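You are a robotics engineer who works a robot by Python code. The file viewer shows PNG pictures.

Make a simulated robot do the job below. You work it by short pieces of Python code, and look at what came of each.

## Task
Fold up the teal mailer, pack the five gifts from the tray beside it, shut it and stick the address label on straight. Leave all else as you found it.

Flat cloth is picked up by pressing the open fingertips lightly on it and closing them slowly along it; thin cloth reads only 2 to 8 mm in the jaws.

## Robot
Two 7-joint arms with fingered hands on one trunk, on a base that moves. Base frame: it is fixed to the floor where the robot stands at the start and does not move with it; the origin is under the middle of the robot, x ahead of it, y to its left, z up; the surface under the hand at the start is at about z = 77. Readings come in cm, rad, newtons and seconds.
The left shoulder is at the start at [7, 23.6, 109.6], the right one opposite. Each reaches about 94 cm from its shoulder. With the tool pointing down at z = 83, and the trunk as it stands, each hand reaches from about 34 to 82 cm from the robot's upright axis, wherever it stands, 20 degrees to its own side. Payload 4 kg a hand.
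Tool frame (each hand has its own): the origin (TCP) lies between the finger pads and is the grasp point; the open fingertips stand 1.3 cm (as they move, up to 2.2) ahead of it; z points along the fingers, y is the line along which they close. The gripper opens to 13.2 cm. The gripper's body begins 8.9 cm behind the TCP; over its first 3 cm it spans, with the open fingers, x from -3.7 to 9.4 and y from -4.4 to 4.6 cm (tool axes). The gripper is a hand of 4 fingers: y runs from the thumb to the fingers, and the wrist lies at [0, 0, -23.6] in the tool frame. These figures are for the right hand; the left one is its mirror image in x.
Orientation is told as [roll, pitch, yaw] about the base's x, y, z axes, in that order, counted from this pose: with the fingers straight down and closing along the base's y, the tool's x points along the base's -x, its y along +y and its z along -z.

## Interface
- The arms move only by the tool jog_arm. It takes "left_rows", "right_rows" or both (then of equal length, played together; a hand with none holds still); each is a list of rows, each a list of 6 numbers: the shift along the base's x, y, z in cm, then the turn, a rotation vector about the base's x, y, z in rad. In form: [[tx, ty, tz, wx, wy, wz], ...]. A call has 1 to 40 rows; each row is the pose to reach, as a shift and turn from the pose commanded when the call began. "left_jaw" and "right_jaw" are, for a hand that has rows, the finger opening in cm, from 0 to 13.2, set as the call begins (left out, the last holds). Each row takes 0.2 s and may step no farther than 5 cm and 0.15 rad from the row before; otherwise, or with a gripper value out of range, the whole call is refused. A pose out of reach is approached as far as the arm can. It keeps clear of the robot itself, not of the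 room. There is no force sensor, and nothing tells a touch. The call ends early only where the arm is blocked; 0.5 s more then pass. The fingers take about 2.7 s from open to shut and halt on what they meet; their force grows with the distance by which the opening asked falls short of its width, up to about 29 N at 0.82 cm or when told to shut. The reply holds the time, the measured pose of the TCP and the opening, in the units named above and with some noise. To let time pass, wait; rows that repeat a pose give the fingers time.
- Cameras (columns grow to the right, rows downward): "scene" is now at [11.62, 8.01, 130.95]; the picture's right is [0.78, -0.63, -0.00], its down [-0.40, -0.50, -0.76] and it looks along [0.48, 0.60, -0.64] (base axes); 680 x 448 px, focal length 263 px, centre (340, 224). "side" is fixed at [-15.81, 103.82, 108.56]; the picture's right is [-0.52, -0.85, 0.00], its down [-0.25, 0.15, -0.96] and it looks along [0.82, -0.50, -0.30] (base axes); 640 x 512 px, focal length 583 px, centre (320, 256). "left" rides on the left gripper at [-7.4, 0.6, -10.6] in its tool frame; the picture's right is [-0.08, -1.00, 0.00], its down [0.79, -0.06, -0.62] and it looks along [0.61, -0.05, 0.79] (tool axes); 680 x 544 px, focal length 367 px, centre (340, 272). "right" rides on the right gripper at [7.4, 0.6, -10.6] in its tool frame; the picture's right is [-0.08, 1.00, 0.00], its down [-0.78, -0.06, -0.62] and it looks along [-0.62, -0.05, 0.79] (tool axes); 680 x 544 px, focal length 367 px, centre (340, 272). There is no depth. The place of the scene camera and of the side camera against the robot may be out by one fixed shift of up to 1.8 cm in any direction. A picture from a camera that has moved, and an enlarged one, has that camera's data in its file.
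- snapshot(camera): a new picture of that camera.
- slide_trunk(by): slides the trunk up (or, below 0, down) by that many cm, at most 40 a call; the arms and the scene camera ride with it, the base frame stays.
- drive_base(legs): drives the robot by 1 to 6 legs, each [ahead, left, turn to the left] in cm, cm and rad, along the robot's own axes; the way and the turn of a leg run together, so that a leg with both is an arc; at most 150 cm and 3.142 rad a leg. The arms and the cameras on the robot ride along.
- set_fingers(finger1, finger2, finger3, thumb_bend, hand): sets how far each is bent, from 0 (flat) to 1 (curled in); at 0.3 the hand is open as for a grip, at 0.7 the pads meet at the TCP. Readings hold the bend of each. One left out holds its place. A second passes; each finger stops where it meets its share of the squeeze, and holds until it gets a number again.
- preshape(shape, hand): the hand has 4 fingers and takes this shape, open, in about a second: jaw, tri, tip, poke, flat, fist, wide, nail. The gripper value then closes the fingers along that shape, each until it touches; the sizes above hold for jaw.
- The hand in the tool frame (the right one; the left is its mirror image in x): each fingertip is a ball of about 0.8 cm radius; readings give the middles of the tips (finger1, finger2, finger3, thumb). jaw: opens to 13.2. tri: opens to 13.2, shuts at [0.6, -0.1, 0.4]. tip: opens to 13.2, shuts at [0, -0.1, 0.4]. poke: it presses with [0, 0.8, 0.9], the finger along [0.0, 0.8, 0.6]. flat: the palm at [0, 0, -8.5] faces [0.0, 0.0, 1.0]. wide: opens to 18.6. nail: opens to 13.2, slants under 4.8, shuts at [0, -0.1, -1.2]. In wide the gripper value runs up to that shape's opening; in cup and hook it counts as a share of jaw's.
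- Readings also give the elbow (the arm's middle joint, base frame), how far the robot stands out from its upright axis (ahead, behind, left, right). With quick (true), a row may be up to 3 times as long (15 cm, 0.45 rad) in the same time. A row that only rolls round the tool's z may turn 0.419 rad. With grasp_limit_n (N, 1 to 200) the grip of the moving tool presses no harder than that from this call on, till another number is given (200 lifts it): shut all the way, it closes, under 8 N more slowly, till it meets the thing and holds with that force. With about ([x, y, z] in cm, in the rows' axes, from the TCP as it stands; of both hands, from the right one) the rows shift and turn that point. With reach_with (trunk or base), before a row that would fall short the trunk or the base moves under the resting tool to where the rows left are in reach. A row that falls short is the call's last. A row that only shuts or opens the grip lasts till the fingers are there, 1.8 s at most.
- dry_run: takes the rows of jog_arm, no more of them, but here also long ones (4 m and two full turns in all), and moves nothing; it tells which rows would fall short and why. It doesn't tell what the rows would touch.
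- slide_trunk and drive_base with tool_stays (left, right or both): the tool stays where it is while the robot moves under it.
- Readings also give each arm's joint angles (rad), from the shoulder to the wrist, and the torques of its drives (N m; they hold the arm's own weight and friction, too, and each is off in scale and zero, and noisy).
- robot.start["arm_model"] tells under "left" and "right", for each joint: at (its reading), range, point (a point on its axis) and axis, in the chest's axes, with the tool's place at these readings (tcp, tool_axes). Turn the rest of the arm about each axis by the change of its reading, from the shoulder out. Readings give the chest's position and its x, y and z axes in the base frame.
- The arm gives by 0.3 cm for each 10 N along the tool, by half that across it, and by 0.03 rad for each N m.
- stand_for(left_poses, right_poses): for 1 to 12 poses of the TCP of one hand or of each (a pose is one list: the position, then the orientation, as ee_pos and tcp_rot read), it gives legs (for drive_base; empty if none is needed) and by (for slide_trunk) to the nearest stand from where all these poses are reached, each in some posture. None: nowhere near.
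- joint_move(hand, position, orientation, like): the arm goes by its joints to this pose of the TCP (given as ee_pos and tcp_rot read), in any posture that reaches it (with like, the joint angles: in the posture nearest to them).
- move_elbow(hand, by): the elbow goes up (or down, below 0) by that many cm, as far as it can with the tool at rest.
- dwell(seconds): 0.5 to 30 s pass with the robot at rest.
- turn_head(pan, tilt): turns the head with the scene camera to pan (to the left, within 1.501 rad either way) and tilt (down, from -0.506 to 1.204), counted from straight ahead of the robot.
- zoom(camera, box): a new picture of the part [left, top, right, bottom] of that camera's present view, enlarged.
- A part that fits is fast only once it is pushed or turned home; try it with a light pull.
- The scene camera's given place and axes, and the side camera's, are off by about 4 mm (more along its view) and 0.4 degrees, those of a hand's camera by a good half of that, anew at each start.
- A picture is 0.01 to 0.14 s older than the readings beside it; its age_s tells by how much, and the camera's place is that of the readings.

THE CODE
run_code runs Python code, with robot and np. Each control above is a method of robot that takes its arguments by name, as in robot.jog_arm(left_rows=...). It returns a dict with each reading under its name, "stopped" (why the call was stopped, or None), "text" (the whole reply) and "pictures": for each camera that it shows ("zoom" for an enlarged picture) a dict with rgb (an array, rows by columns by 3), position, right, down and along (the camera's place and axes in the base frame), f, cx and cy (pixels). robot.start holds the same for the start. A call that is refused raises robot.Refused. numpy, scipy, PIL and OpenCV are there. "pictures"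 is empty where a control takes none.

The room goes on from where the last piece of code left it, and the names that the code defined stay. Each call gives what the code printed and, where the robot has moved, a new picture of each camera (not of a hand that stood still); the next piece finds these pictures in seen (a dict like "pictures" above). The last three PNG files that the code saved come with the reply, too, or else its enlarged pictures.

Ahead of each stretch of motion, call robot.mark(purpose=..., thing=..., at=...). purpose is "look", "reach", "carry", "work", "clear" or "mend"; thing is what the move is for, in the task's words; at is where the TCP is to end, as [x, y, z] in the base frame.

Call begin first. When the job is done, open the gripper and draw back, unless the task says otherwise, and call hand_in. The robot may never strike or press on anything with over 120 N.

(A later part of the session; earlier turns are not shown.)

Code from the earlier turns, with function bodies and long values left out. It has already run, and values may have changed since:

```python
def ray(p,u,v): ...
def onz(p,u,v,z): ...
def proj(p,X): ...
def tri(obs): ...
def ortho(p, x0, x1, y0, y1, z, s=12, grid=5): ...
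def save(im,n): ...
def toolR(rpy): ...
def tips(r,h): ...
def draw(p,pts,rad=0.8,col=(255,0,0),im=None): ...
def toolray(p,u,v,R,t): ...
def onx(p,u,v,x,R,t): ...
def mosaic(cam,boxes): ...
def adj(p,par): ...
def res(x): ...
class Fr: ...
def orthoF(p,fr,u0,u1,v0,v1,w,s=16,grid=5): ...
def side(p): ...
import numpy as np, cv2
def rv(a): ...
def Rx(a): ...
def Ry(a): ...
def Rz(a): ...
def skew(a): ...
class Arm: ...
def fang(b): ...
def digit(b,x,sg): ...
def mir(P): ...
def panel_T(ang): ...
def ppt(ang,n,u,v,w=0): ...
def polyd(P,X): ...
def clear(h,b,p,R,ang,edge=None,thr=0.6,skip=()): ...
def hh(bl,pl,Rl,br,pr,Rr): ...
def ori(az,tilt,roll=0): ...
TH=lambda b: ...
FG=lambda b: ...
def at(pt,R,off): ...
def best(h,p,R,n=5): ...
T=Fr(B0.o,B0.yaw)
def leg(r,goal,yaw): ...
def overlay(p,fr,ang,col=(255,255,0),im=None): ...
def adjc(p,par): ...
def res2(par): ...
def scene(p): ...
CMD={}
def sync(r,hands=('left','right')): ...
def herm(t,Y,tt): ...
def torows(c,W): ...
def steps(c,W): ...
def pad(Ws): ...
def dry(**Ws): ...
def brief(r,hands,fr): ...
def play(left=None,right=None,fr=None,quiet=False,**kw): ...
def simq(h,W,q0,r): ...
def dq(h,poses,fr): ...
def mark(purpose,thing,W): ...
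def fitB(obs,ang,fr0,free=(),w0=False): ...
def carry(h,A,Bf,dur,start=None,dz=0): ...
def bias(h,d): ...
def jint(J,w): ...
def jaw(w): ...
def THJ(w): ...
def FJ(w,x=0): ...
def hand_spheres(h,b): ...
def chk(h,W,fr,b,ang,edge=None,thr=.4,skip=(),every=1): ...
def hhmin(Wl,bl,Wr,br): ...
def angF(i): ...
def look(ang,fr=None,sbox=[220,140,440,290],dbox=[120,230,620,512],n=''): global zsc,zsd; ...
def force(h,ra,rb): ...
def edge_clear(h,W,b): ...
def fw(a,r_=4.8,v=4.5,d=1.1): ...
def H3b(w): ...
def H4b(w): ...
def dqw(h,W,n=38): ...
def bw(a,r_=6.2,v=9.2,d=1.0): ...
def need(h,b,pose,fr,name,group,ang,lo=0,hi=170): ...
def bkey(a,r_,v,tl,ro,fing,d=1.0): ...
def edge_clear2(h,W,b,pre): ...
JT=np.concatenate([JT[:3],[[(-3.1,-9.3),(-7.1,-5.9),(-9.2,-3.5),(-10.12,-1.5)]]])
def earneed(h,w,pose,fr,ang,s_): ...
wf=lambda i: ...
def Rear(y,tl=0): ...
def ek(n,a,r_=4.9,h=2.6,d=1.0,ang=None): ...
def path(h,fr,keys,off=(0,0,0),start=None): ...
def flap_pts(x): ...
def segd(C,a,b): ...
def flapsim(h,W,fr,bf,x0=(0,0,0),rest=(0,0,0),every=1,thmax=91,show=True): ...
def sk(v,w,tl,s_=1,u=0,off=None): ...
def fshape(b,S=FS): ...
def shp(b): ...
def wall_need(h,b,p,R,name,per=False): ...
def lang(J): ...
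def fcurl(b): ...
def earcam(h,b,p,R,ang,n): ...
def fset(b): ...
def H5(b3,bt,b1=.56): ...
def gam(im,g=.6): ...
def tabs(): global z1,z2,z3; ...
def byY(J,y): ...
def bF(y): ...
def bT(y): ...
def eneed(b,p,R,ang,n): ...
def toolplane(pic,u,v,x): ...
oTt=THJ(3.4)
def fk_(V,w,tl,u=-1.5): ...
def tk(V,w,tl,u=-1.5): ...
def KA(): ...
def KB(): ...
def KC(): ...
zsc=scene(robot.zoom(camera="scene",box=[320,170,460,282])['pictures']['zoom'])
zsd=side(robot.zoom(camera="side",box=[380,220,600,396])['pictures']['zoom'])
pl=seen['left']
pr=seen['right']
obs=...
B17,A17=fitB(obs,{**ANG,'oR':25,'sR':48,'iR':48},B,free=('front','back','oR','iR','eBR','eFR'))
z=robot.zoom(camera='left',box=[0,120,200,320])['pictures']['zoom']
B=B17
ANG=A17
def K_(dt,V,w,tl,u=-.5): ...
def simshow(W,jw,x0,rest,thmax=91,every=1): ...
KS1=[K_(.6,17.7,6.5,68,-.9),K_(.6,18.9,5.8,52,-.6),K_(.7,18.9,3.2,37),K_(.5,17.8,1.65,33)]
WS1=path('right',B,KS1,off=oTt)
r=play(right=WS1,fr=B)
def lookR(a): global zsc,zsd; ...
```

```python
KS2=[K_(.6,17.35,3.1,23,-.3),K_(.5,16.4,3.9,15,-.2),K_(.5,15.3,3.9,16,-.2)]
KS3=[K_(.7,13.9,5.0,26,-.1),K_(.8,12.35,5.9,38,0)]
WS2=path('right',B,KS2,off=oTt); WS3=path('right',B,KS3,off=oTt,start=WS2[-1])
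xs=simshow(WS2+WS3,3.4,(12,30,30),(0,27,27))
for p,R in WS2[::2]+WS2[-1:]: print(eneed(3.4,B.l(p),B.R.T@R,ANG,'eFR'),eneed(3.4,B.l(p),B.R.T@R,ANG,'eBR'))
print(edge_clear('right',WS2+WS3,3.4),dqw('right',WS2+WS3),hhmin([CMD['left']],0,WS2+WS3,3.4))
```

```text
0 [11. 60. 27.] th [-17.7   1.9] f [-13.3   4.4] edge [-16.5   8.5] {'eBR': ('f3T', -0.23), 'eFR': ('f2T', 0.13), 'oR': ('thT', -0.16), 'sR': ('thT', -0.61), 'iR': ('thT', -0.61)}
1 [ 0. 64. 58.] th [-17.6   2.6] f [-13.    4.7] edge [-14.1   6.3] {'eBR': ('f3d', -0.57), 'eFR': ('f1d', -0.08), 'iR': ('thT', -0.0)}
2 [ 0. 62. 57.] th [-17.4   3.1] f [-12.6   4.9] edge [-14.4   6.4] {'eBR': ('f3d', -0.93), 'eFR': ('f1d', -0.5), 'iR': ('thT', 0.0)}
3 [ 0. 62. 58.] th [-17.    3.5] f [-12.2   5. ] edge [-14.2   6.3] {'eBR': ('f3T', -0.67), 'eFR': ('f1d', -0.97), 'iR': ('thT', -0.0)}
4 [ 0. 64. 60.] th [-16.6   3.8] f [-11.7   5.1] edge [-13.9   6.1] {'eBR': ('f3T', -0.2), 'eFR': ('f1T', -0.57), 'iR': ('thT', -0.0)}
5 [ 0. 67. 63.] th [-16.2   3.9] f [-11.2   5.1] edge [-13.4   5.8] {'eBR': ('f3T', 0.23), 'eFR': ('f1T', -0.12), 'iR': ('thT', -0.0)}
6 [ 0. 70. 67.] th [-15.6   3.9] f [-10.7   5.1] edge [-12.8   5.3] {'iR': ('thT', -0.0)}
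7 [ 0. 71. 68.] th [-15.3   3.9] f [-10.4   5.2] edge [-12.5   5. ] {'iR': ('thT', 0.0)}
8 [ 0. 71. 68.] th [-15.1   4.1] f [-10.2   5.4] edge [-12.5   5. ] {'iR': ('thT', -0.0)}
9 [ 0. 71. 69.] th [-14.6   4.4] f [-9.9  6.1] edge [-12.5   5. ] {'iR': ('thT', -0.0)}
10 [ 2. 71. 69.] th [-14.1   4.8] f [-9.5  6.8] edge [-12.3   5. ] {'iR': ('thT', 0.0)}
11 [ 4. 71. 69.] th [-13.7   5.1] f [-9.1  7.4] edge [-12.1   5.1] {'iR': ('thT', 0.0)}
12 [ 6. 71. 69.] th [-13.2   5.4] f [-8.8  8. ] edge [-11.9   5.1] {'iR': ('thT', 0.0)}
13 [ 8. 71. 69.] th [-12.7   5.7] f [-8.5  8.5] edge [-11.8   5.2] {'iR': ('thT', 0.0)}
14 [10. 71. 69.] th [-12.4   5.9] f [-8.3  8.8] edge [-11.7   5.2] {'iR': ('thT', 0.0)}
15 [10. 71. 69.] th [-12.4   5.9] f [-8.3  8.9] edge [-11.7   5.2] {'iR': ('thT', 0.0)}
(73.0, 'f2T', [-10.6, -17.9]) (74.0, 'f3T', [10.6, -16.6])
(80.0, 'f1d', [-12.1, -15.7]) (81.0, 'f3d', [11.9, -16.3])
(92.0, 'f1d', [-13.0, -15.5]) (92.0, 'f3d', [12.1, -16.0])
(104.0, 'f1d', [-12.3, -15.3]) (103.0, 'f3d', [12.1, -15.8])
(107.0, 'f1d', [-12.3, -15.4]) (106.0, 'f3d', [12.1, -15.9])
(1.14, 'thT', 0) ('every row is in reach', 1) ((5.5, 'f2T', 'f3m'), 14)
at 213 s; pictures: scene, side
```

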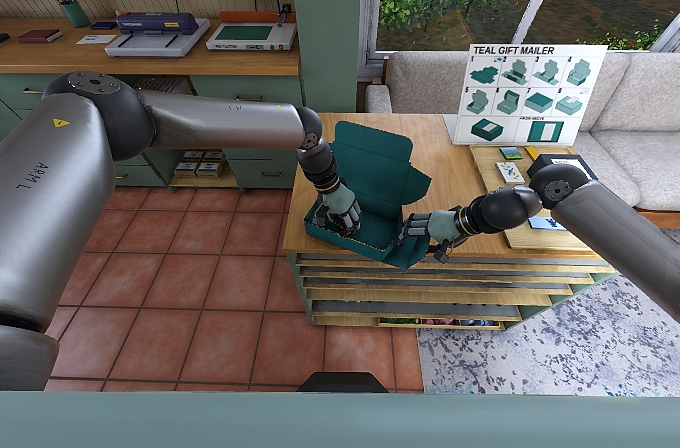

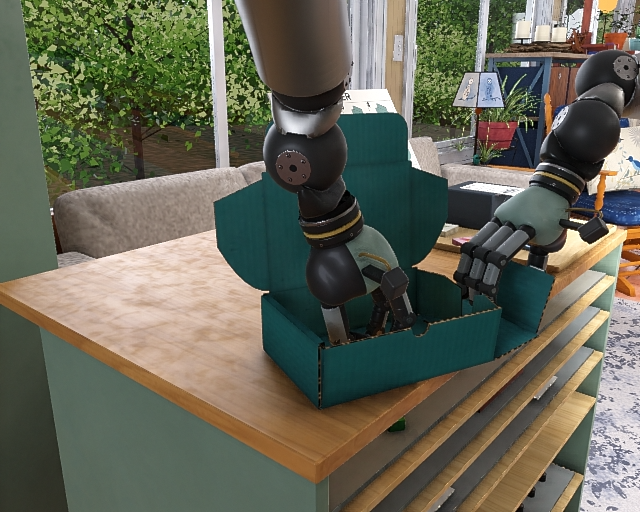

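```python
pr=seen['right'] if 'right' in seen else robot.snapshot(camera='right')['pictures']['right']
z=robot.zoom(camera='right',box=[0,160,320,480])['pictures']['zoom']; save(gam(z['rgb'],.8),'a.png')
im=gam(z['rgb'],.8).copy()
for uu,ww in((-26.9,0),(-26.9,-2.5)):
    P=proj(z,T.w(np.array([[uu,v,ww] for v in np.linspace(-30,-8,12)]))); cv2.polylines(im,[P.astype(np.int32)],False,(255,255,0),1)
save(im,'b.png')
KS1b=[K_(.5,19.1,1.35,38,-1.5),K_(.5,18.9,-.6,45,-2.6),K_(.4,17.3,-.8,48,-2.7),K_(.6,16.7,1.2,52,-2.3),K_(.6,16.6,1.3,50,-.4)]
KS2=[K_(.7,16.2,2.0,36,-.2),K_(.6,15.2,3.2,28,-.2)]
KS3=[K_(.7,13.9,4.8,30,-.1),K_(.8,12.35,5.9,38,0)]
WS1=path('right',B,KS1b,off=oTt); WS2=path('right',B,KS2,off=oTt,start=WS1[-1]); WS3=path('right',B,KS3,off=oTt,start=WS2[-1])
xs=simshow(WS1,3.4,(14,30,30),(0,27,27),thmax=23)
xs=simshow(WS2+WS3,3.4,xs[-1],(0,27,27))
for p,R in WS2: print(eneed(3.4,B.l(p),B.R.T@R,ANG,'eFR'),eneed(3.4,B.l(p),B.R.T@R,ANG,'eBR'))
print([edge_clear('right',[w],3.4)[:2] for w in WS1+WS2],dqw('right',WS1+WS2+WS3))
```

```text
0 [15. 29. 27.] th [-18.3   1.6] f [-14.    4.3] edge [-19.8   8.4] {'oR': ('thT', 0.23), 'sR': ('thT', 0.0), 'iR': ('thT', 0.0)}
1 [ 6. 29. 28.] th [-19.    1.4] f [-14.8   4.4] edge [-20.7   7.1] {'sR': ('thT', 0.23), 'iR': ('thT', -0.0)}
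2 [ 3. 28. 28.] th [-19.1   1.1] f [-15.1   4.2] edge [-21.2   6.4] {'iR': ('thT', -0.0)}
3 [ 0. 27. 27.] th [-19.    0.1] f [-15.2   3.4] edge [-21.7   5.7] {'iR': ('thT', 0.2)}
4 [ 0. 27. 27.] th [-18.9  -0.6] f [-15.2   2.9] edge [-21.7   5.7] {}
5 [ 0. 27. 27.] th [-18.1  -0.7] f [-14.6   2.8] edge [-21.7   5.7] {'sR': ('thT', 0.22)}
6 [ 0. 27. 27.] th [-17.3  -0.8] f [-13.8   2.9] edge [-21.7   5.7] {'oR': ('thT', 0.0), 'sR': ('thT', 0.0), 'iR': ('thd', 0.09)}
7 [ 5. 27. 27.] th [-17.   -0.3] f [-13.6   3.5] edge [-21.2   6.6] {'oR': ('thd', 0.0), 'sR': ('thd', -0.0), 'iR': ('thd', 0.17)}
8 [14. 27. 27.] th [-16.8   0.7] f [-13.5   4.5] edge [-20.1   8.2] {'oR': ('thT', -0.0), 'sR': ('thd', 0.05)}
9 [19. 27. 27.] th [-16.7   1.2] f [-13.5   5.1] edge [-19.3   9. ] {'oR': ('thT', -0.0), 'sR': ('thd', 0.14)}
10 [20. 27. 27.] th [-16.7   1.3] f [-13.4   5.1] edge [-19.2   9.1] {'eBR': ('f3T', 0.07), 'eFR': ('f2T', 0.01), 'oR': ('thT', 0.0), 'sR': ('thd', 0.13)}
11 [20. 27. 27.] th [-16.6   1.3] f [-13.3   5.1] edge [-19.1   9.2] {'eBR': ('f3T', -0.42), 'eFR': ('f2T', -0.09), 'oR': ('thT', -0.0), 'sR': ('thd', 0.12)}
12 [20. 27. 27.] th [-16.6   1.3] f [-13.2   5.1] edge [-19.1   9.2] {'eBR': ('f3T', -0.32), 'eFR': ('f2T', 0.15), 'oR': ('thT', -0.0), 'sR': ('thd', 0.11)}
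0 [21. 27. 27.] th [-16.6   1.4] f [-13.1   5. ] edge [-18.9   9.3] {'eBR': ('f3T', -0.48), 'eFR': ('f1T', -0.0), 'oR': ('thT', -0.0), 'sR': ('thd', 0.09)}
1 [24. 27. 27.] th [-16.4   1.6] f [-12.6   4.9] edge [-18.6   9.7] {'eBR': ('f3T', -0.83), 'eFR': ('f1T', -0.41), 'oR': ('thT', -0.0), 'sR': ('thd', 0.05)}
2 [27. 27. 27.] th [-16.3   1.9] f [-12.2   4.9] edge [-18.   10.1] {'eBR': ('f3d', -0.85), 'eFR': ('f1T', -0.85), 'oR': ('thT', -0.0), 'sR': ('thd', 0.02)}
3 [31. 27. 27.] th [-16.1   2.2] f [-11.8   4.9] edge [-17.3  10.6] {'eBR': ('f3d', -0.43), 'eFR': ('f1d', -0.79), 'oR': ('thT', -0.0), 'sR': ('thd', 0.02)}
4 [38. 27. 27.] th [-15.6   2.7] f [-11.2   5.2] edge [-16.   11.3] {'eBR': ('f3d', 0.18), 'eFR': ('f1d', -0.18), 'oR': ('thT', -0.0), 'sR': ('thd', 0.11)}
5 [44. 27. 27.] th [-15.3   3.1] f [-10.7   5.4] edge [-14.8  11.8] {'oR': ('thT', -0.0), 'sR': ('thd', 0.19)}
6 [45. 27. 27.] th [-15.2   3.2] f [-10.7   5.4] edge [-14.6  11.8] {'oR': ('thT', -0.0), 'sR': ('thd', 0.21)}
7 [48. 27. 27.] th [-15.    3.4] f [-10.5   5.7] edge [-13.9  12. ] {'oR': ('thT', -0.0)}
8 [56. 23. 24.] th [-14.6   4. ] f [-10.1   6.3] edge [-13.2  12.5] {'oR': ('thT', -0.0), 'iR': ('f1p', 0.16)}
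9 [63. 18. 19.] th [-14.1   4.6] f [-9.6  7. ] edge [-12.7  13. ] {'oR': ('thT', -0.0), 'iR': ('f1p', 0.17)}
10 [69. 14. 15.] th [-13.7   5. ] f [-9.3  7.4] edge [-12.3  13.3] {'oR': ('thT', 0.0), 'iR': ('f2p', 0.18)}
11 [75. 10. 12.] th [-13.2   5.4] f [-8.9  8. ] edge [-11.8  13.6] {'oR': ('thT', 0.0), 'iR': ('f1p', 0.13)}
12 [80.  5.  8.] th [-12.7   5.7] f [-8.5  8.5] edge [-11.6  13.7] {'oR': ('thT', 0.0), 'iR': ('f2p', 0.16)}
13 [84.  3.  6.] th [-12.4   5.9] f [-8.3  8.8] edge [-11.3  13.8] {'oR': ('thT', -0.0), 'sR': ('thT', 0.19), 'iR': ('f1p', 0.18)}
14 [84.  3.  5.] th [-12.4   5.9] f [-8.3  8.9] edge [-11.2  13.8] {'oR': ('thT', 0.0), 'sR': ('thT', 0.18), 'iR': ('f1m', 0.16)}
(75.0, 'f2T', [-11.2, -17.9]) (76.0, 'f3T', [11.2, -16.5])
(79.0, 'f1T', [-11.3, -15.6]) (80.0, 'f3T', [11.1, -16.2])
(84.0, 'f1T', [-11.2, -15.5]) (85.0, 'f3T', [11.0, -16.0])
(89.0, 'f1T', [-11.2, -15.4]) (89.0, 'f3T', [11.1, -15.9])
(96.0, 'f1T', [-11.5, -15.3]) (95.0, 'f3T', [11.4, -15.8])
(101.0, 'f1T', [-11.7, -15.3]) (100.0, 'f3T', [11.6, -15.8])
(102.0, 'f1T', [-11.8, -15.3]) (101.0, 'f3T', [11.6, -15.8])
[(0.89, 'thT'), (1.15, 'thT'), (1.32, 'thT'), (1.51, 'thT'), (1.72, 'thT'), (1.46, 'thT'), (1.18, 'thT'), (1.03, 'thT'), (0.94, 'thT'), (1.03, 'thT'), (0.7, 'thT'), (0.49, 'thT'), (0.5, 'thT'), (0.58, 'thT'), (0.79, 'thT'), (1.06, 'thT'), (1.38, 'thT'), (1.9, 'thT'), (2.33, 'thT'), (2.4, 'thT')] ('every row is in reach', 1)
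at 216 s; pictures: scene, side, a.png, b.png
```

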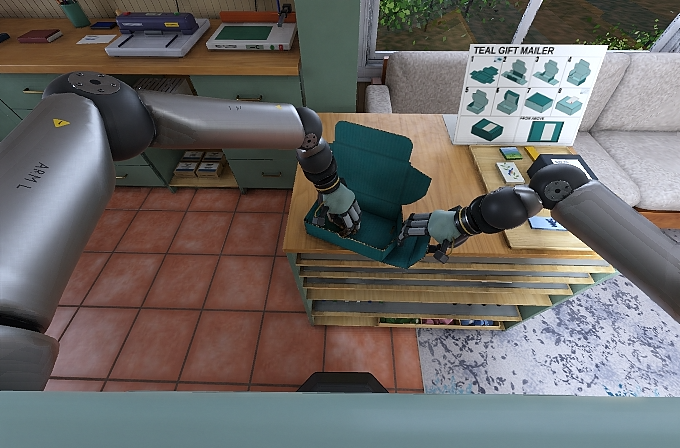

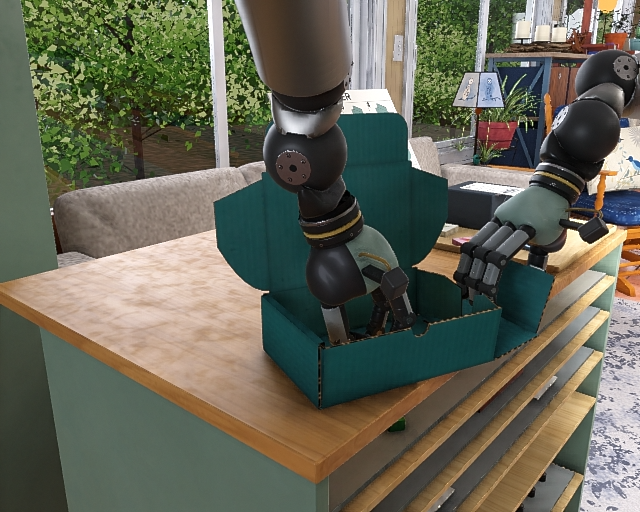

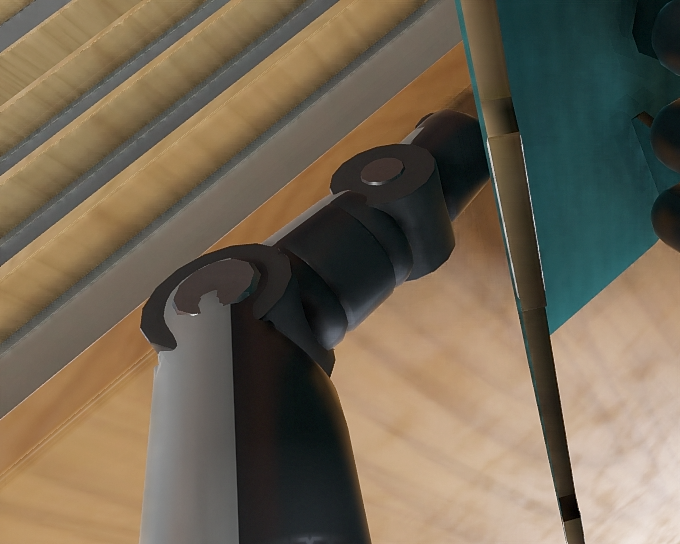

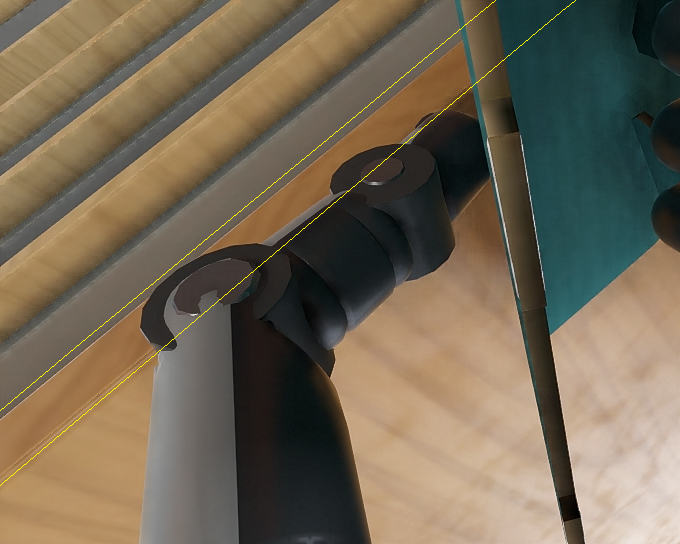

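```python
KS1b=[K_(.5,19.1,1.35,38,-1.5),K_(.5,18.9,-.6,46,-2.6),K_(.4,17.3,-.8,51,-2.7),K_(.6,16.8,1.15,58,-2.2),K_(.6,16.8,1.25,57,-.4)]
KS2=[K_(.8,16.3,1.9,37,-.2),K_(.7,15.2,3.2,28,-.2)]
WS=path('right',B,KS1b+KS2,off=oTt)
print(edge_clear('right',WS,3.4),dqw('right',WS))
mark('mend','right ears and side wall of the teal mailer',WS)
r=play(right=WS,fr=B); brief(r,('left',),B)
lookR({**ANG,'oR':45,'sR':27,'iR':27,'eFR':100,'eBR':100})
```

```text
(0.42, 'thT', 11) ('every row is in reach', 1)
clock 222.6
right tcp [ -0.12 -13.13   4.87] err [ 0.08 -0.08  0.12] rot err [-0.1   0.06 -0.06] w 3.36 [0.6, 0.6, 0.6, 0.6]
   tips [[-2.45, -10.69, 5.53], [-0.1, -10.68, 5.61], [2.08, -10.66, 5.57], [-0.03, -15.27, 3.28]] 
   q [0.77, 0.871, -0.829, 1.974, -1.337, -0.281, 1.218] tq [14.83, 3.4, 7.33, 2.18, 1.29, 0.67, 0.08]
left tcp [-1.89  0.71  1.35] err [0.07 0.27 0.61] rot err [ 0.16 -0.18 -0.13] w 0.0 [0.78, 0.68, 0.78, 0.73]
   tips [[-4.08, 1.78, 1.22], [-2.0, -0.59, 1.1], [0.41, 1.48, 1.27], [-1.88, 0.49, 1.48]] 
   q [1.604, 0.243, -2.023, 1.368, -0.88, 0.407, 0.738] tq [15.37, -0.9, 5.79, 1.6, -0.05, -0.11, -0.09]
at 223 s; pictures: scene, right, side, a.png, b.png
```

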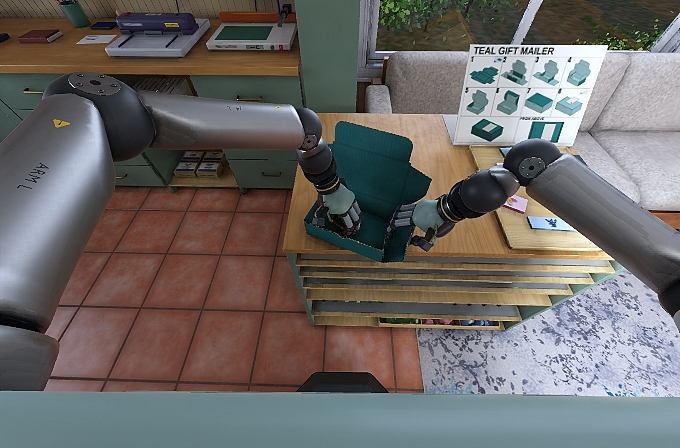

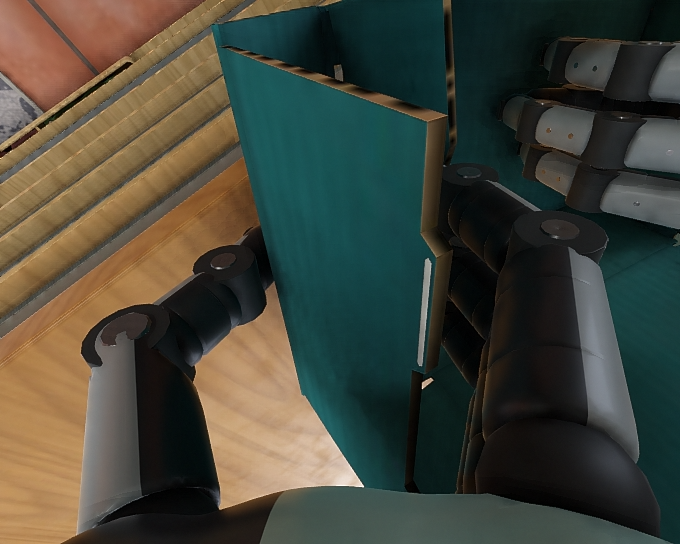

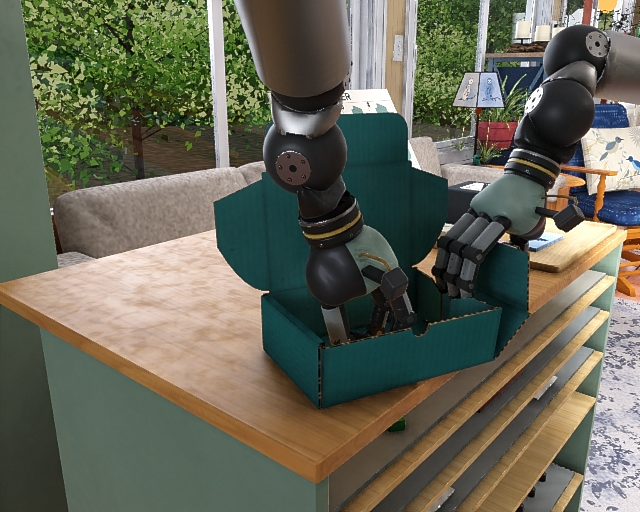

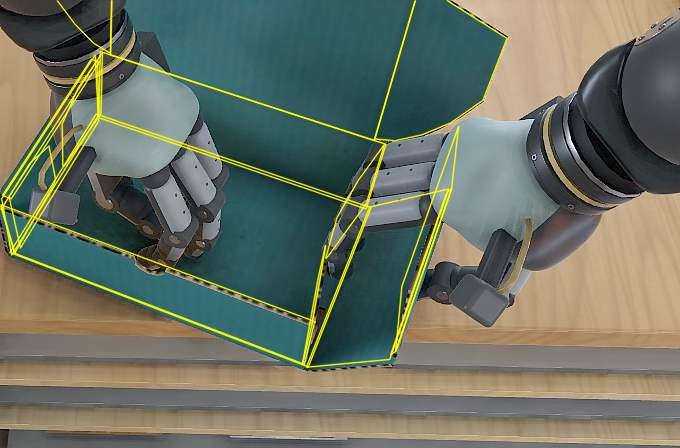

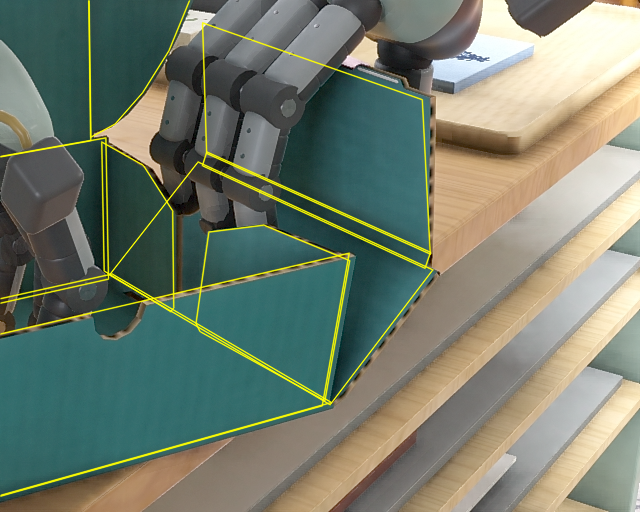

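```python
def jpath(h,fr,keys,j0,j1,start=None,rate=4.9,lead=.1):
    "keys for the thumb tip while the jaw runs from j0 to j1"
    W=path(h,fr,keys,off=THJ(j0),start=start); js=[j0+np.sign(j1-j0)*min(abs(j1-j0),rate*((i+1)*.2+lead)) for i in range(len(W))]
    return [(p+R@(THJ(j0)-THJ(j)),R) for (p,R),j in zip(W,js)],js
WO,jo=jpath('right',B,[K_(.9,14.2,4.6,42,-.1),K_(1.0,12.6,5.9,66,0)],3.4,8.3)
WC,jc=jpath('right',B,[K_(1.1,12.35,6.0,42,0),K_(.9,12.08,6.1,19,0)],8.3,3.4,start=WO[-1])
xs=simshow(WO,lambda i:jo[i],(45,27,27),(10,27,27)); print()
xs=simshow(WC,lambda i:jc[i],xs[-1],(38,27,27))
print(steps(CMD['right'],WO+WC),edge_clear('right',WO+WC,8.3),dqw('right',WO+WC),min(hh(0,*CMD['left'],j,*w)[2] for w,j in zip(WO+WC,jo+jc)))
```

```text
0 [47. 27. 27.] th [-15.1   3.3] f [-9.3  6.4] edge [-14.3  11.9] {'oR': ('thT', -0.0), 'sR': ('thd', 0.18)}
1 [50. 27. 27.] th [-14.9   3.6] f [-8.4  7.5] edge [-13.4  12.1] {'oR': ('thT', -0.0), 'sR': ('thd', 0.22)}
2 [55. 27. 27.] th [-14.6   4. ] f [-7.6  8.9] edge [-12.4  12.3] {'oR': ('thT', -0.0)}
3 [60. 27. 27.] th [-14.3   4.4] f [-7.  10.5] edge [-11.3  12.4] {'oR': ('thT', -0.0)}
4 [64. 27. 27.] th [-14.    4.8] f [-6.8 11.6] edge [-10.5  12.4] {'oR': ('thT', -0.0)}
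5 [69. 27. 27.] th [-13.7   5.1] f [-7.1 12.7] edge [-9.4 12.3] {'oR': ('thT', -0.0)}
6 [75. 27. 27.] th [-13.2   5.4] f [-7.6 13.7] edge [-8.3 12.2] {'oR': ('thT', -0.0)}
7 [79. 27. 27.] th [-12.9   5.7] f [-8.  14.5] edge [-7.4 12. ] {'oR': ('thT', -0.0), 'sR': ('thT', 0.2)}
8 [81. 27. 27.] th [-12.6   5.9] f [-8.3 14.9] edge [-6.9 11.8] {'oR': ('thT', -0.0), 'sR': ('thT', 0.15)}
9 [82. 27. 27.] th [-12.6   5.9] f [-8.4 15. ] edge [-6.8 11.8] {'oR': ('thT', 0.0), 'sR': ('thT', 0.15)}

0 [82. 27. 27.] th [-12.6   5.9] f [-8.8 13.6] edge [-6.8 11.8] {'oR': ('thT', -0.0), 'sR': ('thT', 0.15)}
1 [82. 27. 27.] th [-12.5   5.9] f [-8.8 12.4] edge [-6.7 11.7] {'oR': ('thT', 0.0), 'sR': ('thT', 0.15)}
2 [83. 27. 27.] th [-12.5   5.9] f [-8.7 11.3] edge [-6.6 11.7] {'oR': ('thT', 0.0), 'sR': ('thT', 0.14), 'iR': ('f1T', 0.16)}
3 [83. 31. 31.] th [-12.4   6. ] f [-8.8 10.1] edge [-5.9 11. ] {'oR': ('thT', -0.0), 'sR': ('thT', 0.14), 'iR': ('f1T', -0.0)}
4 [84. 36. 35.] th [-12.4   6. ] f [-8.7  9.4] edge [-5.3 10. ] {'oR': ('thT', 0.0), 'sR': ('thT', 0.14), 'iR': ('f1T', -0.0)}
5 [84. 39. 37.] th [-12.3   6. ] f [-8.3  9.1] edge [-4.9  9.3] {'oR': ('thT', 0.0), 'sR': ('thT', 0.13), 'iR': ('f1T', -0.0)}
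6 [85. 43. 41.] th [-12.2   6. ] f [-7.9  8.7] edge [-4.5  8.3] {'oR': ('thT', -0.0), 'sR': ('thT', 0.13), 'iR': ('f1T', -0.0)}
7 [86. 47. 45.] th [-12.2   6.1] f [-7.6  8.2] edge [-4.3  7.3] {'oR': ('thT', -0.0), 'sR': ('thT', 0.12), 'iR': ('f1T', 0.0)}
8 [87. 50. 48.] th [-12.1   6.1] f [-7.3  7.8] edge [-4.2  6.6] {'oR': ('thT', -0.0), 'sR': ('thT', 0.12), 'iR': ('f1T', 0.0)}
9 [87. 52. 49.] th [-12.1   6.1] f [-7.3  7.6] edge [-4.2  6.3] {'oR': ('thT', 0.0), 'sR': ('thT', 0.12), 'iR': ('f1T', -0.0)}
(np.float64(1.05), 0.116) (1.67, 'thT', 0) ('every row is in reach', 1) 4.1
at 225 s; pictures: scene, side
```

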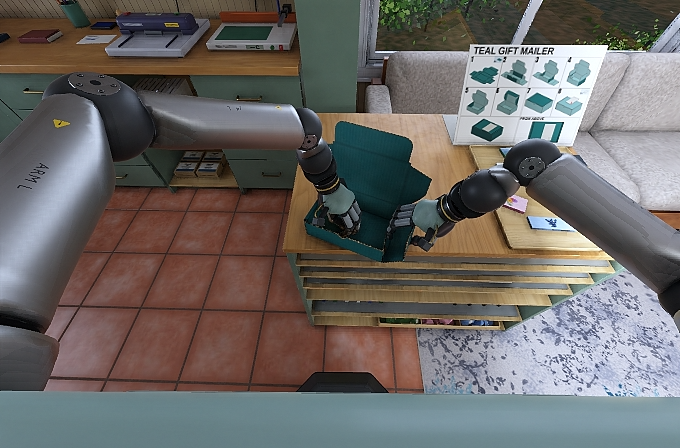

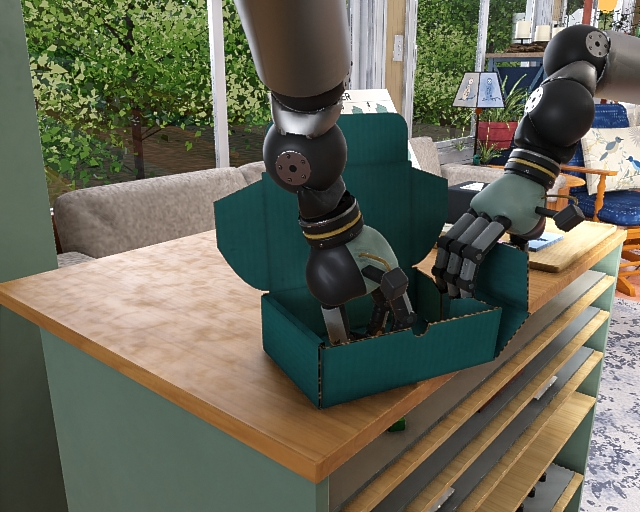

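```python
WO,jo=jpath('right',B,[K_(.9,14.1,4.4,42,-.1),K_(1.0,12.55,5.5,66,0)],3.4,8.3)
robot.mark(purpose='work',thing='right side wall of the teal mailer',at=[float(x) for x in WO[-1][0]])
r=play(right=WO,fr=B,right_jaw=8.3)
lookR({**ANG,'oR':82,'sR':27,'iR':27,'eFR':83,'eBR':83})
```

```text
clock 227.4
right tcp [  0.08 -10.61  10.52] err [0.08 0.2  0.2 ] rot err [-0.17 -0.11  0.05] w 8.28 [0.45, 0.45, 0.45, 0.45]
   tips [[-2.18, -8.07, 14.85], [0.05, -8.0, 14.76], [2.34, -8.08, 14.9], [0.09, -12.16, 6.04]] 
   q [0.311, 1.08, -0.611, 2.012, -0.597, 0.166, 0.878] tq [9.82, 8.93, 7.28, 3.07, 1.66, 1.02, 0.12]
at 228 s; pictures: scene, right, side, a.png, b.png
```

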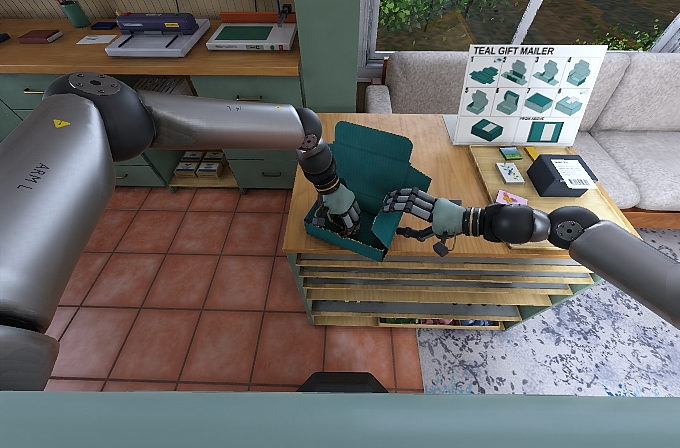

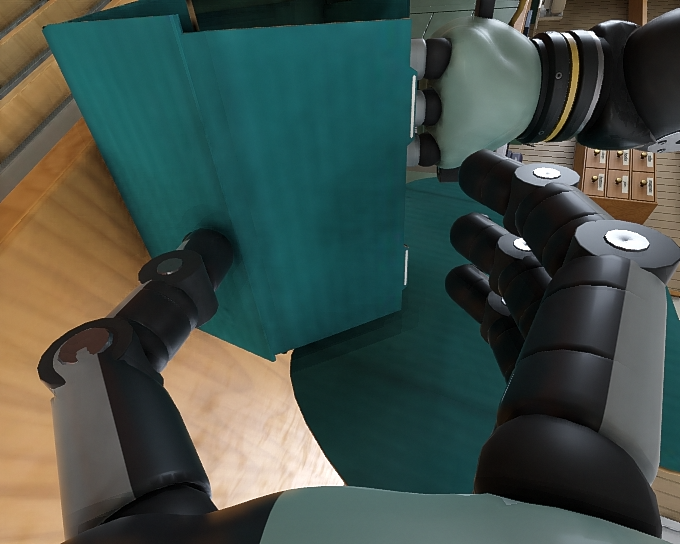

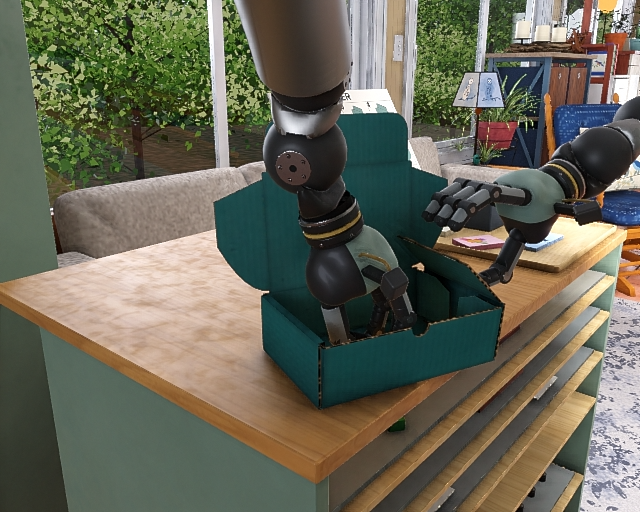

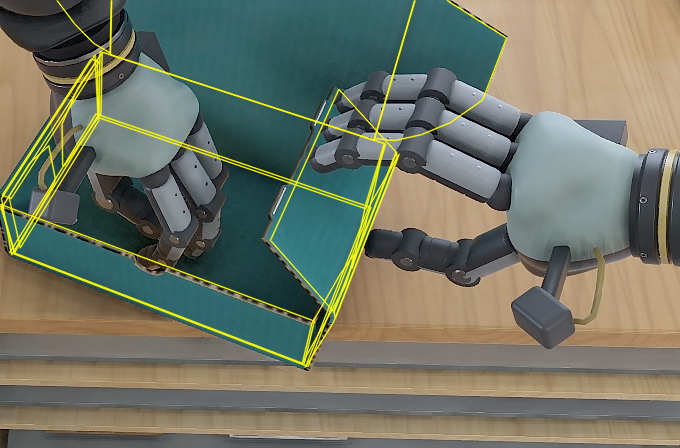

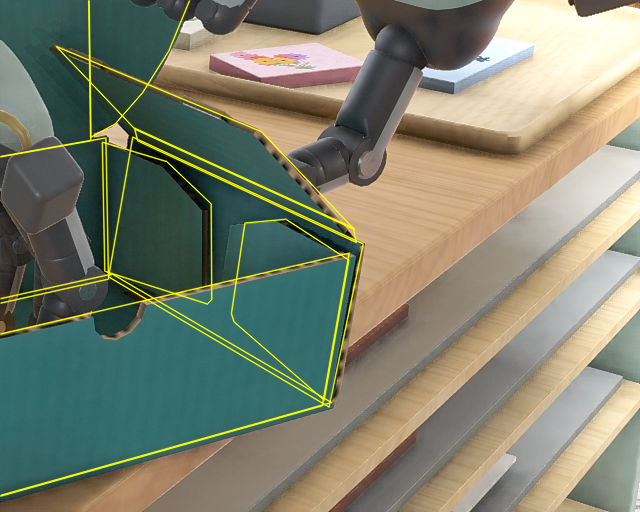

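```python
WC,jc=jpath('right',B,[K_(1.1,12.5,5.55,42,0),K_(.9,12.2,5.85,19,0)],8.3,3.4)
mark('work','right inner wall of the teal mailer',WC)
r=play(right=WC,fr=B,right_jaw=3.4); print(r['right_fingertips'])
lookR({**ANG,'oR':87,'sR':51,'iR':49,'eFR':87,'eBR':87})
z=robot.zoom(camera='left',box=[0,60,260,400])['pictures']['zoom']; save(gam(z['rgb'],.45),'c.png')
```

```text
clock 230.2
right tcp [ 0.27 -9.77  7.28] err [0.27 0.06 0.24] rot err [ 0.02 -0.4  -0.17] w 3.66 [0.63, 0.62, 0.62, 0.56]
   tips [[-2.08, -7.72, 7.57], [0.28, -7.66, 7.53], [2.57, -7.53, 7.51], [0.27, -12.59, 6.04]] 
   q [1.141, 0.738, -1.15, 1.901, -1.445, -0.241, 1.459] tq [14.76, 2.66, 5.74, -0.06, -0.29, 0.29, 0.1]
[[2.35, 2.03, 0.38], [-0.01, 2.08, 0.45], [-2.3, 2.2, 0.53], [0.0, -3.07, 0.25]]
at 231 s; pictures: scene, right, side, a.png, b.png, c.png
```

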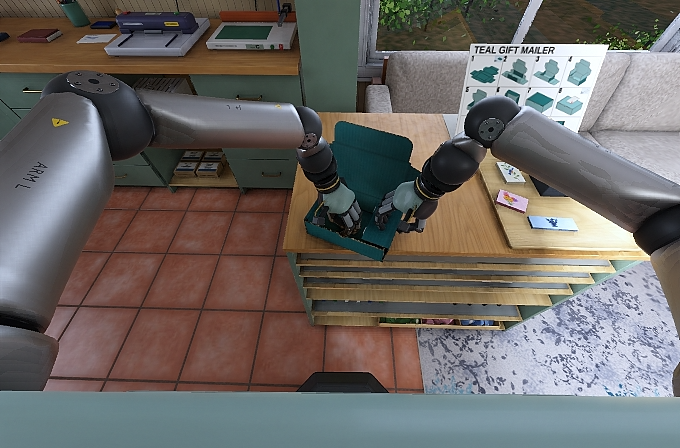

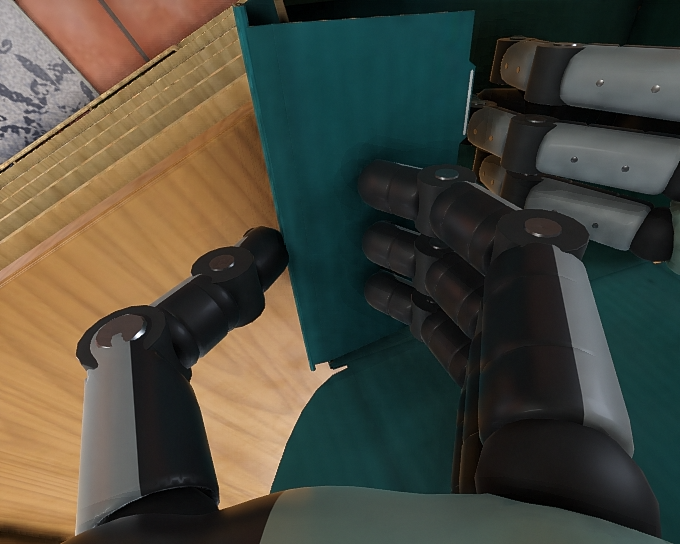

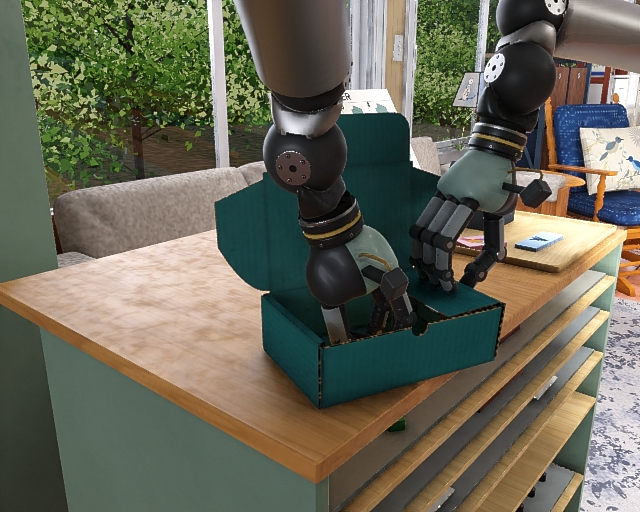

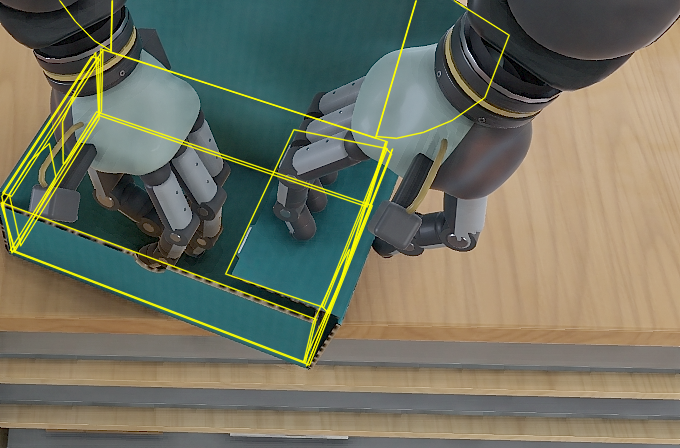

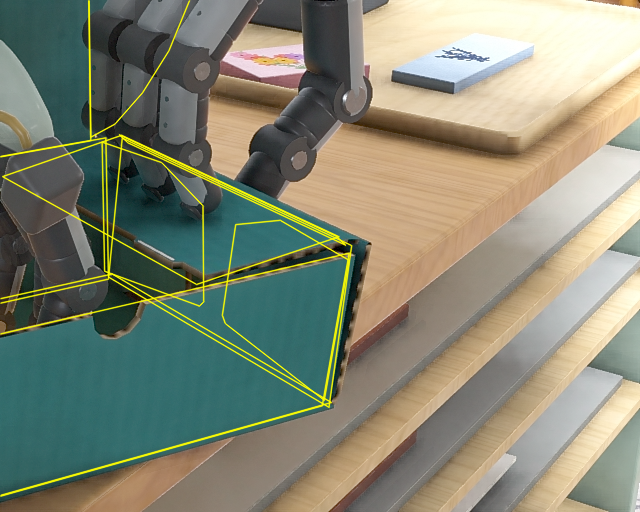

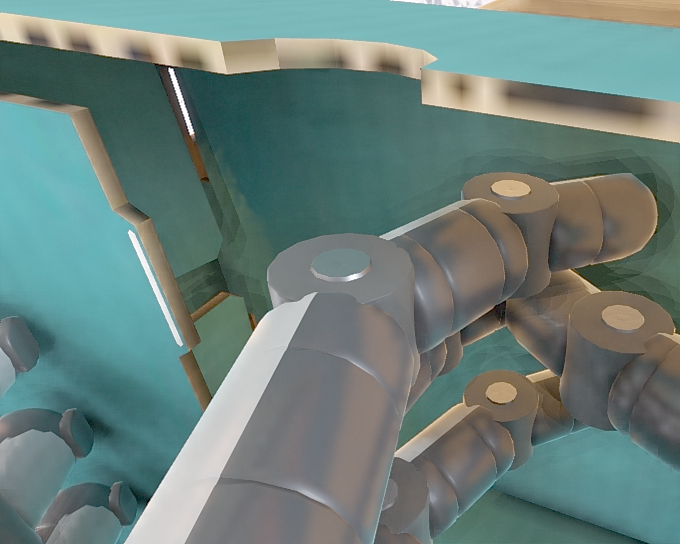

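```python
pl=robot.snapshot(camera='left')['pictures']['left']
z2=robot.zoom(camera='left',box=[40,90,180,290])['pictures']['zoom']
a={**ANG,'oR':83,'sR':53,'iR':52,'eFR':85,'eBR':85}
save(overlay(z2,B,a,im=gam(z2['rgb'],.45)),'a.png'); save(gam(z2['rgb'],.45),'b.png')
z3=robot.zoom(camera='right',box=[220,0,340,96])['pictures']['zoom']; save(gam(z3['rgb'],.5),'c.png')
```

```text
at 233 s; pictures: a.png, b.png, c.png
```

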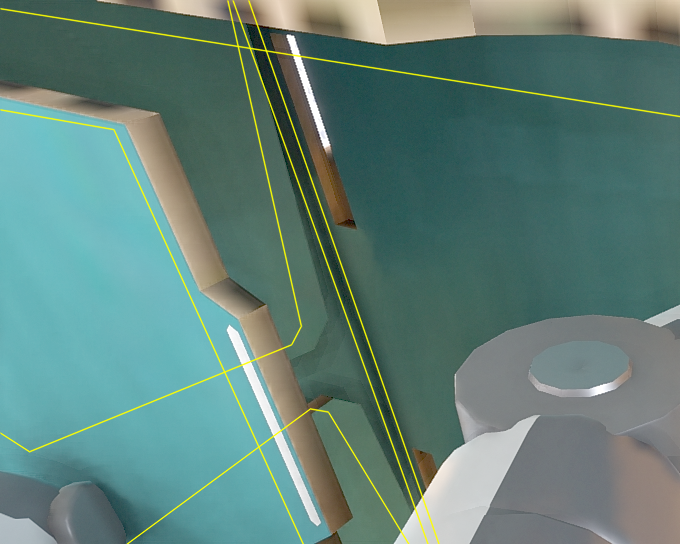

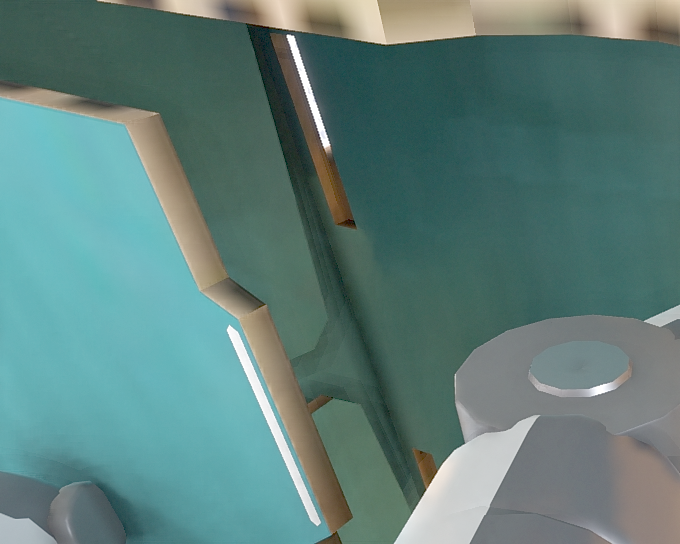

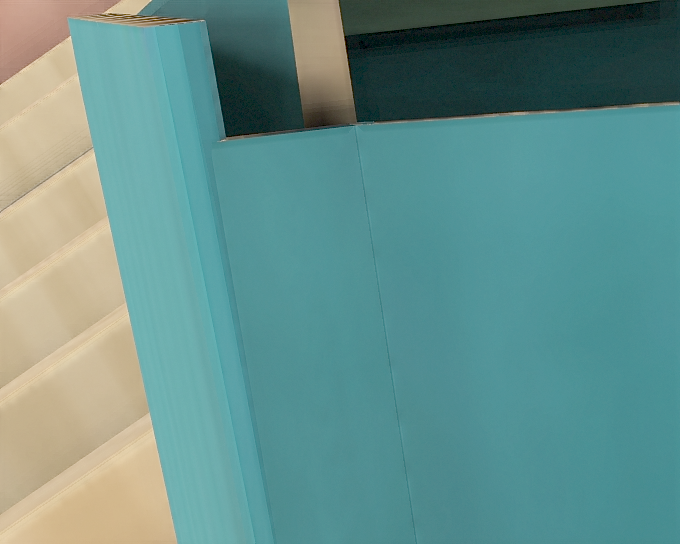

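```python
WD=path('right',B,[K_(.7,11.88,5.5,7,-.15),K_(1.3,11.68,2.8,0,-.2)],off=oTt)
print(hhmin([CMD['left']],[fcurl(.78),fset(.68),fcurl(.78),JT[0]],WD,3.4),dqw('right',WD))
r=play(right=WD,fr=B); print(r['right_fingertips'])
z2=robot.zoom(camera='left',box=[0,60,260,400])['pictures']['zoom']; save(gam(z2['rgb'],.45),'a.png')
z3=robot.zoom(camera='right',box=[220,0,400,144])['pictures']['zoom']; save(gam(z3['rgb'],.5),'c.png')
```

```text
((1.0, 'f1m', 'f2m'), 9) ('every row is in reach', 1)
clock 237.7
right tcp [-0.15 -8.92  3.28] err [0.05 0.14 0.13] rot err [ 0.    0.29 -0.  ] w 3.53 [0.6, 0.59, 0.6, 0.59]
   tips [[-2.51, -6.31, 2.78], [-0.22, -6.35, 2.8], [2.15, -6.44, 2.72], [-0.25, -11.68, 2.82]] 
   q [1.539, 0.452, -1.77, 1.665, -1.36, -0.045, 1.63] tq [18.14, -0.21, 7.02, -1.48, -0.01, 0.36, 0.07]
[[2.36, 2.61, 0.51], [0.07, 2.57, 0.48], [-2.3, 2.48, 0.55], [0.1, -2.76, 0.46]]
at 238 s; pictures: scene, right, side, a.png, c.png
```

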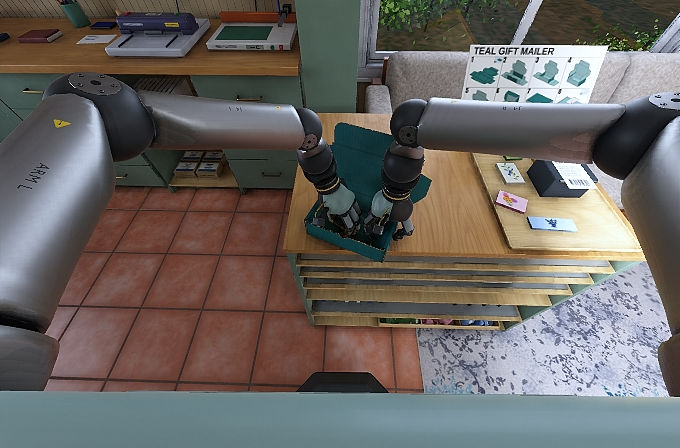

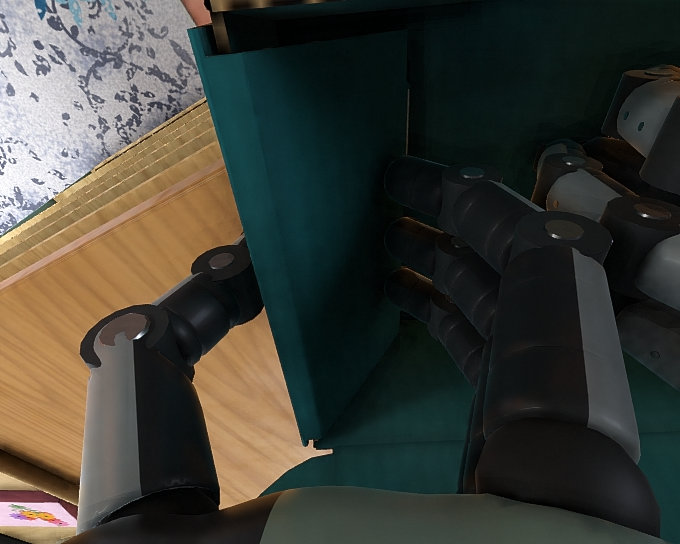

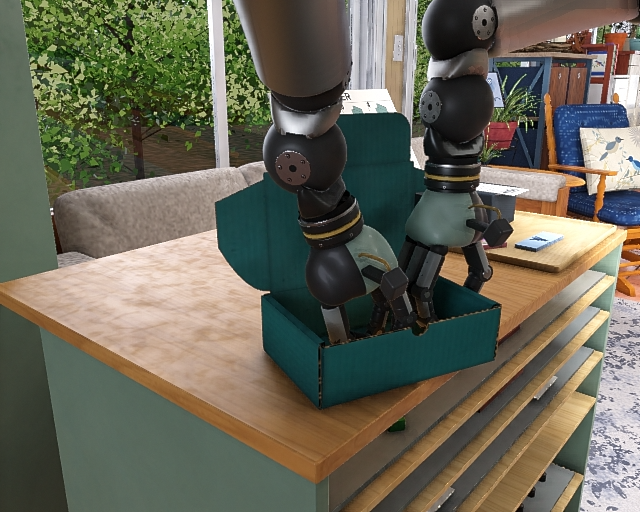

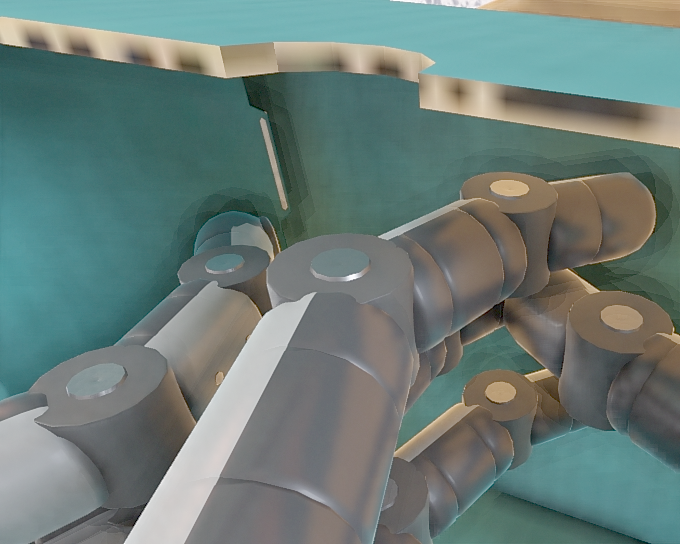

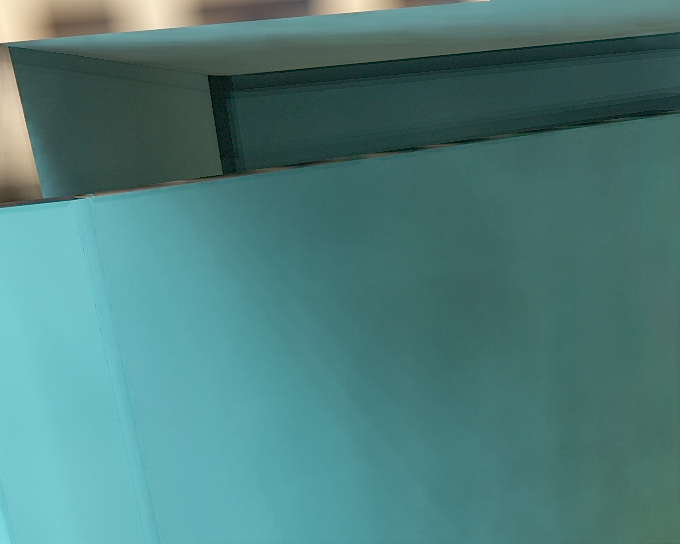

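```python
WP,jp=jpath('right',B,[K_(.8,11.78,3.0,0,-.2),K_(.6,11.7,2.5,0,-.2)],3.4,.6,rate=4.0)
mark('work','tabs of the right wall of the teal mailer',WP)
r=play(right=WP,fr=B,right_jaw=0); print(r['right_fingertips'])
def tabsR():
    global z2,z3
    z2=robot.zoom(camera='left',box=[70,90,170,190])['pictures']['zoom']; save(gam(z2['rgb'],.45),'a.png')
    z3=robot.zoom(camera='right',box=[260,0,460,160])['pictures']['zoom']; save(gam(z3['rgb'],.5),'c.png')
tabsR()
```

```text
clock 239.7
right tcp [ -0.13 -10.62   3.13] err [ 0.07 -0.13  0.25] rot err [-0.06  0.23 -0.  ] w 1.41 [0.7, 0.7, 0.7, 0.66]
   tips [[-2.45, -9.6, 2.79], [-0.1, -9.62, 2.85], [2.13, -9.64, 2.85], [-0.17, -11.75, 3.11]] 
   q [1.681, 0.456, -1.974, 1.738, -1.206, 0.042, 1.689] tq [17.91, -2.26, 8.01, -2.16, 0.93, 0.35, 0.03]
[[2.32, 1.02, 0.35], [-0.03, 1.0, 0.28], [-2.26, 0.98, 0.27], [0.04, -1.13, 0.02]]
at 240 s; pictures: scene, right, side, a.png, c.png
```

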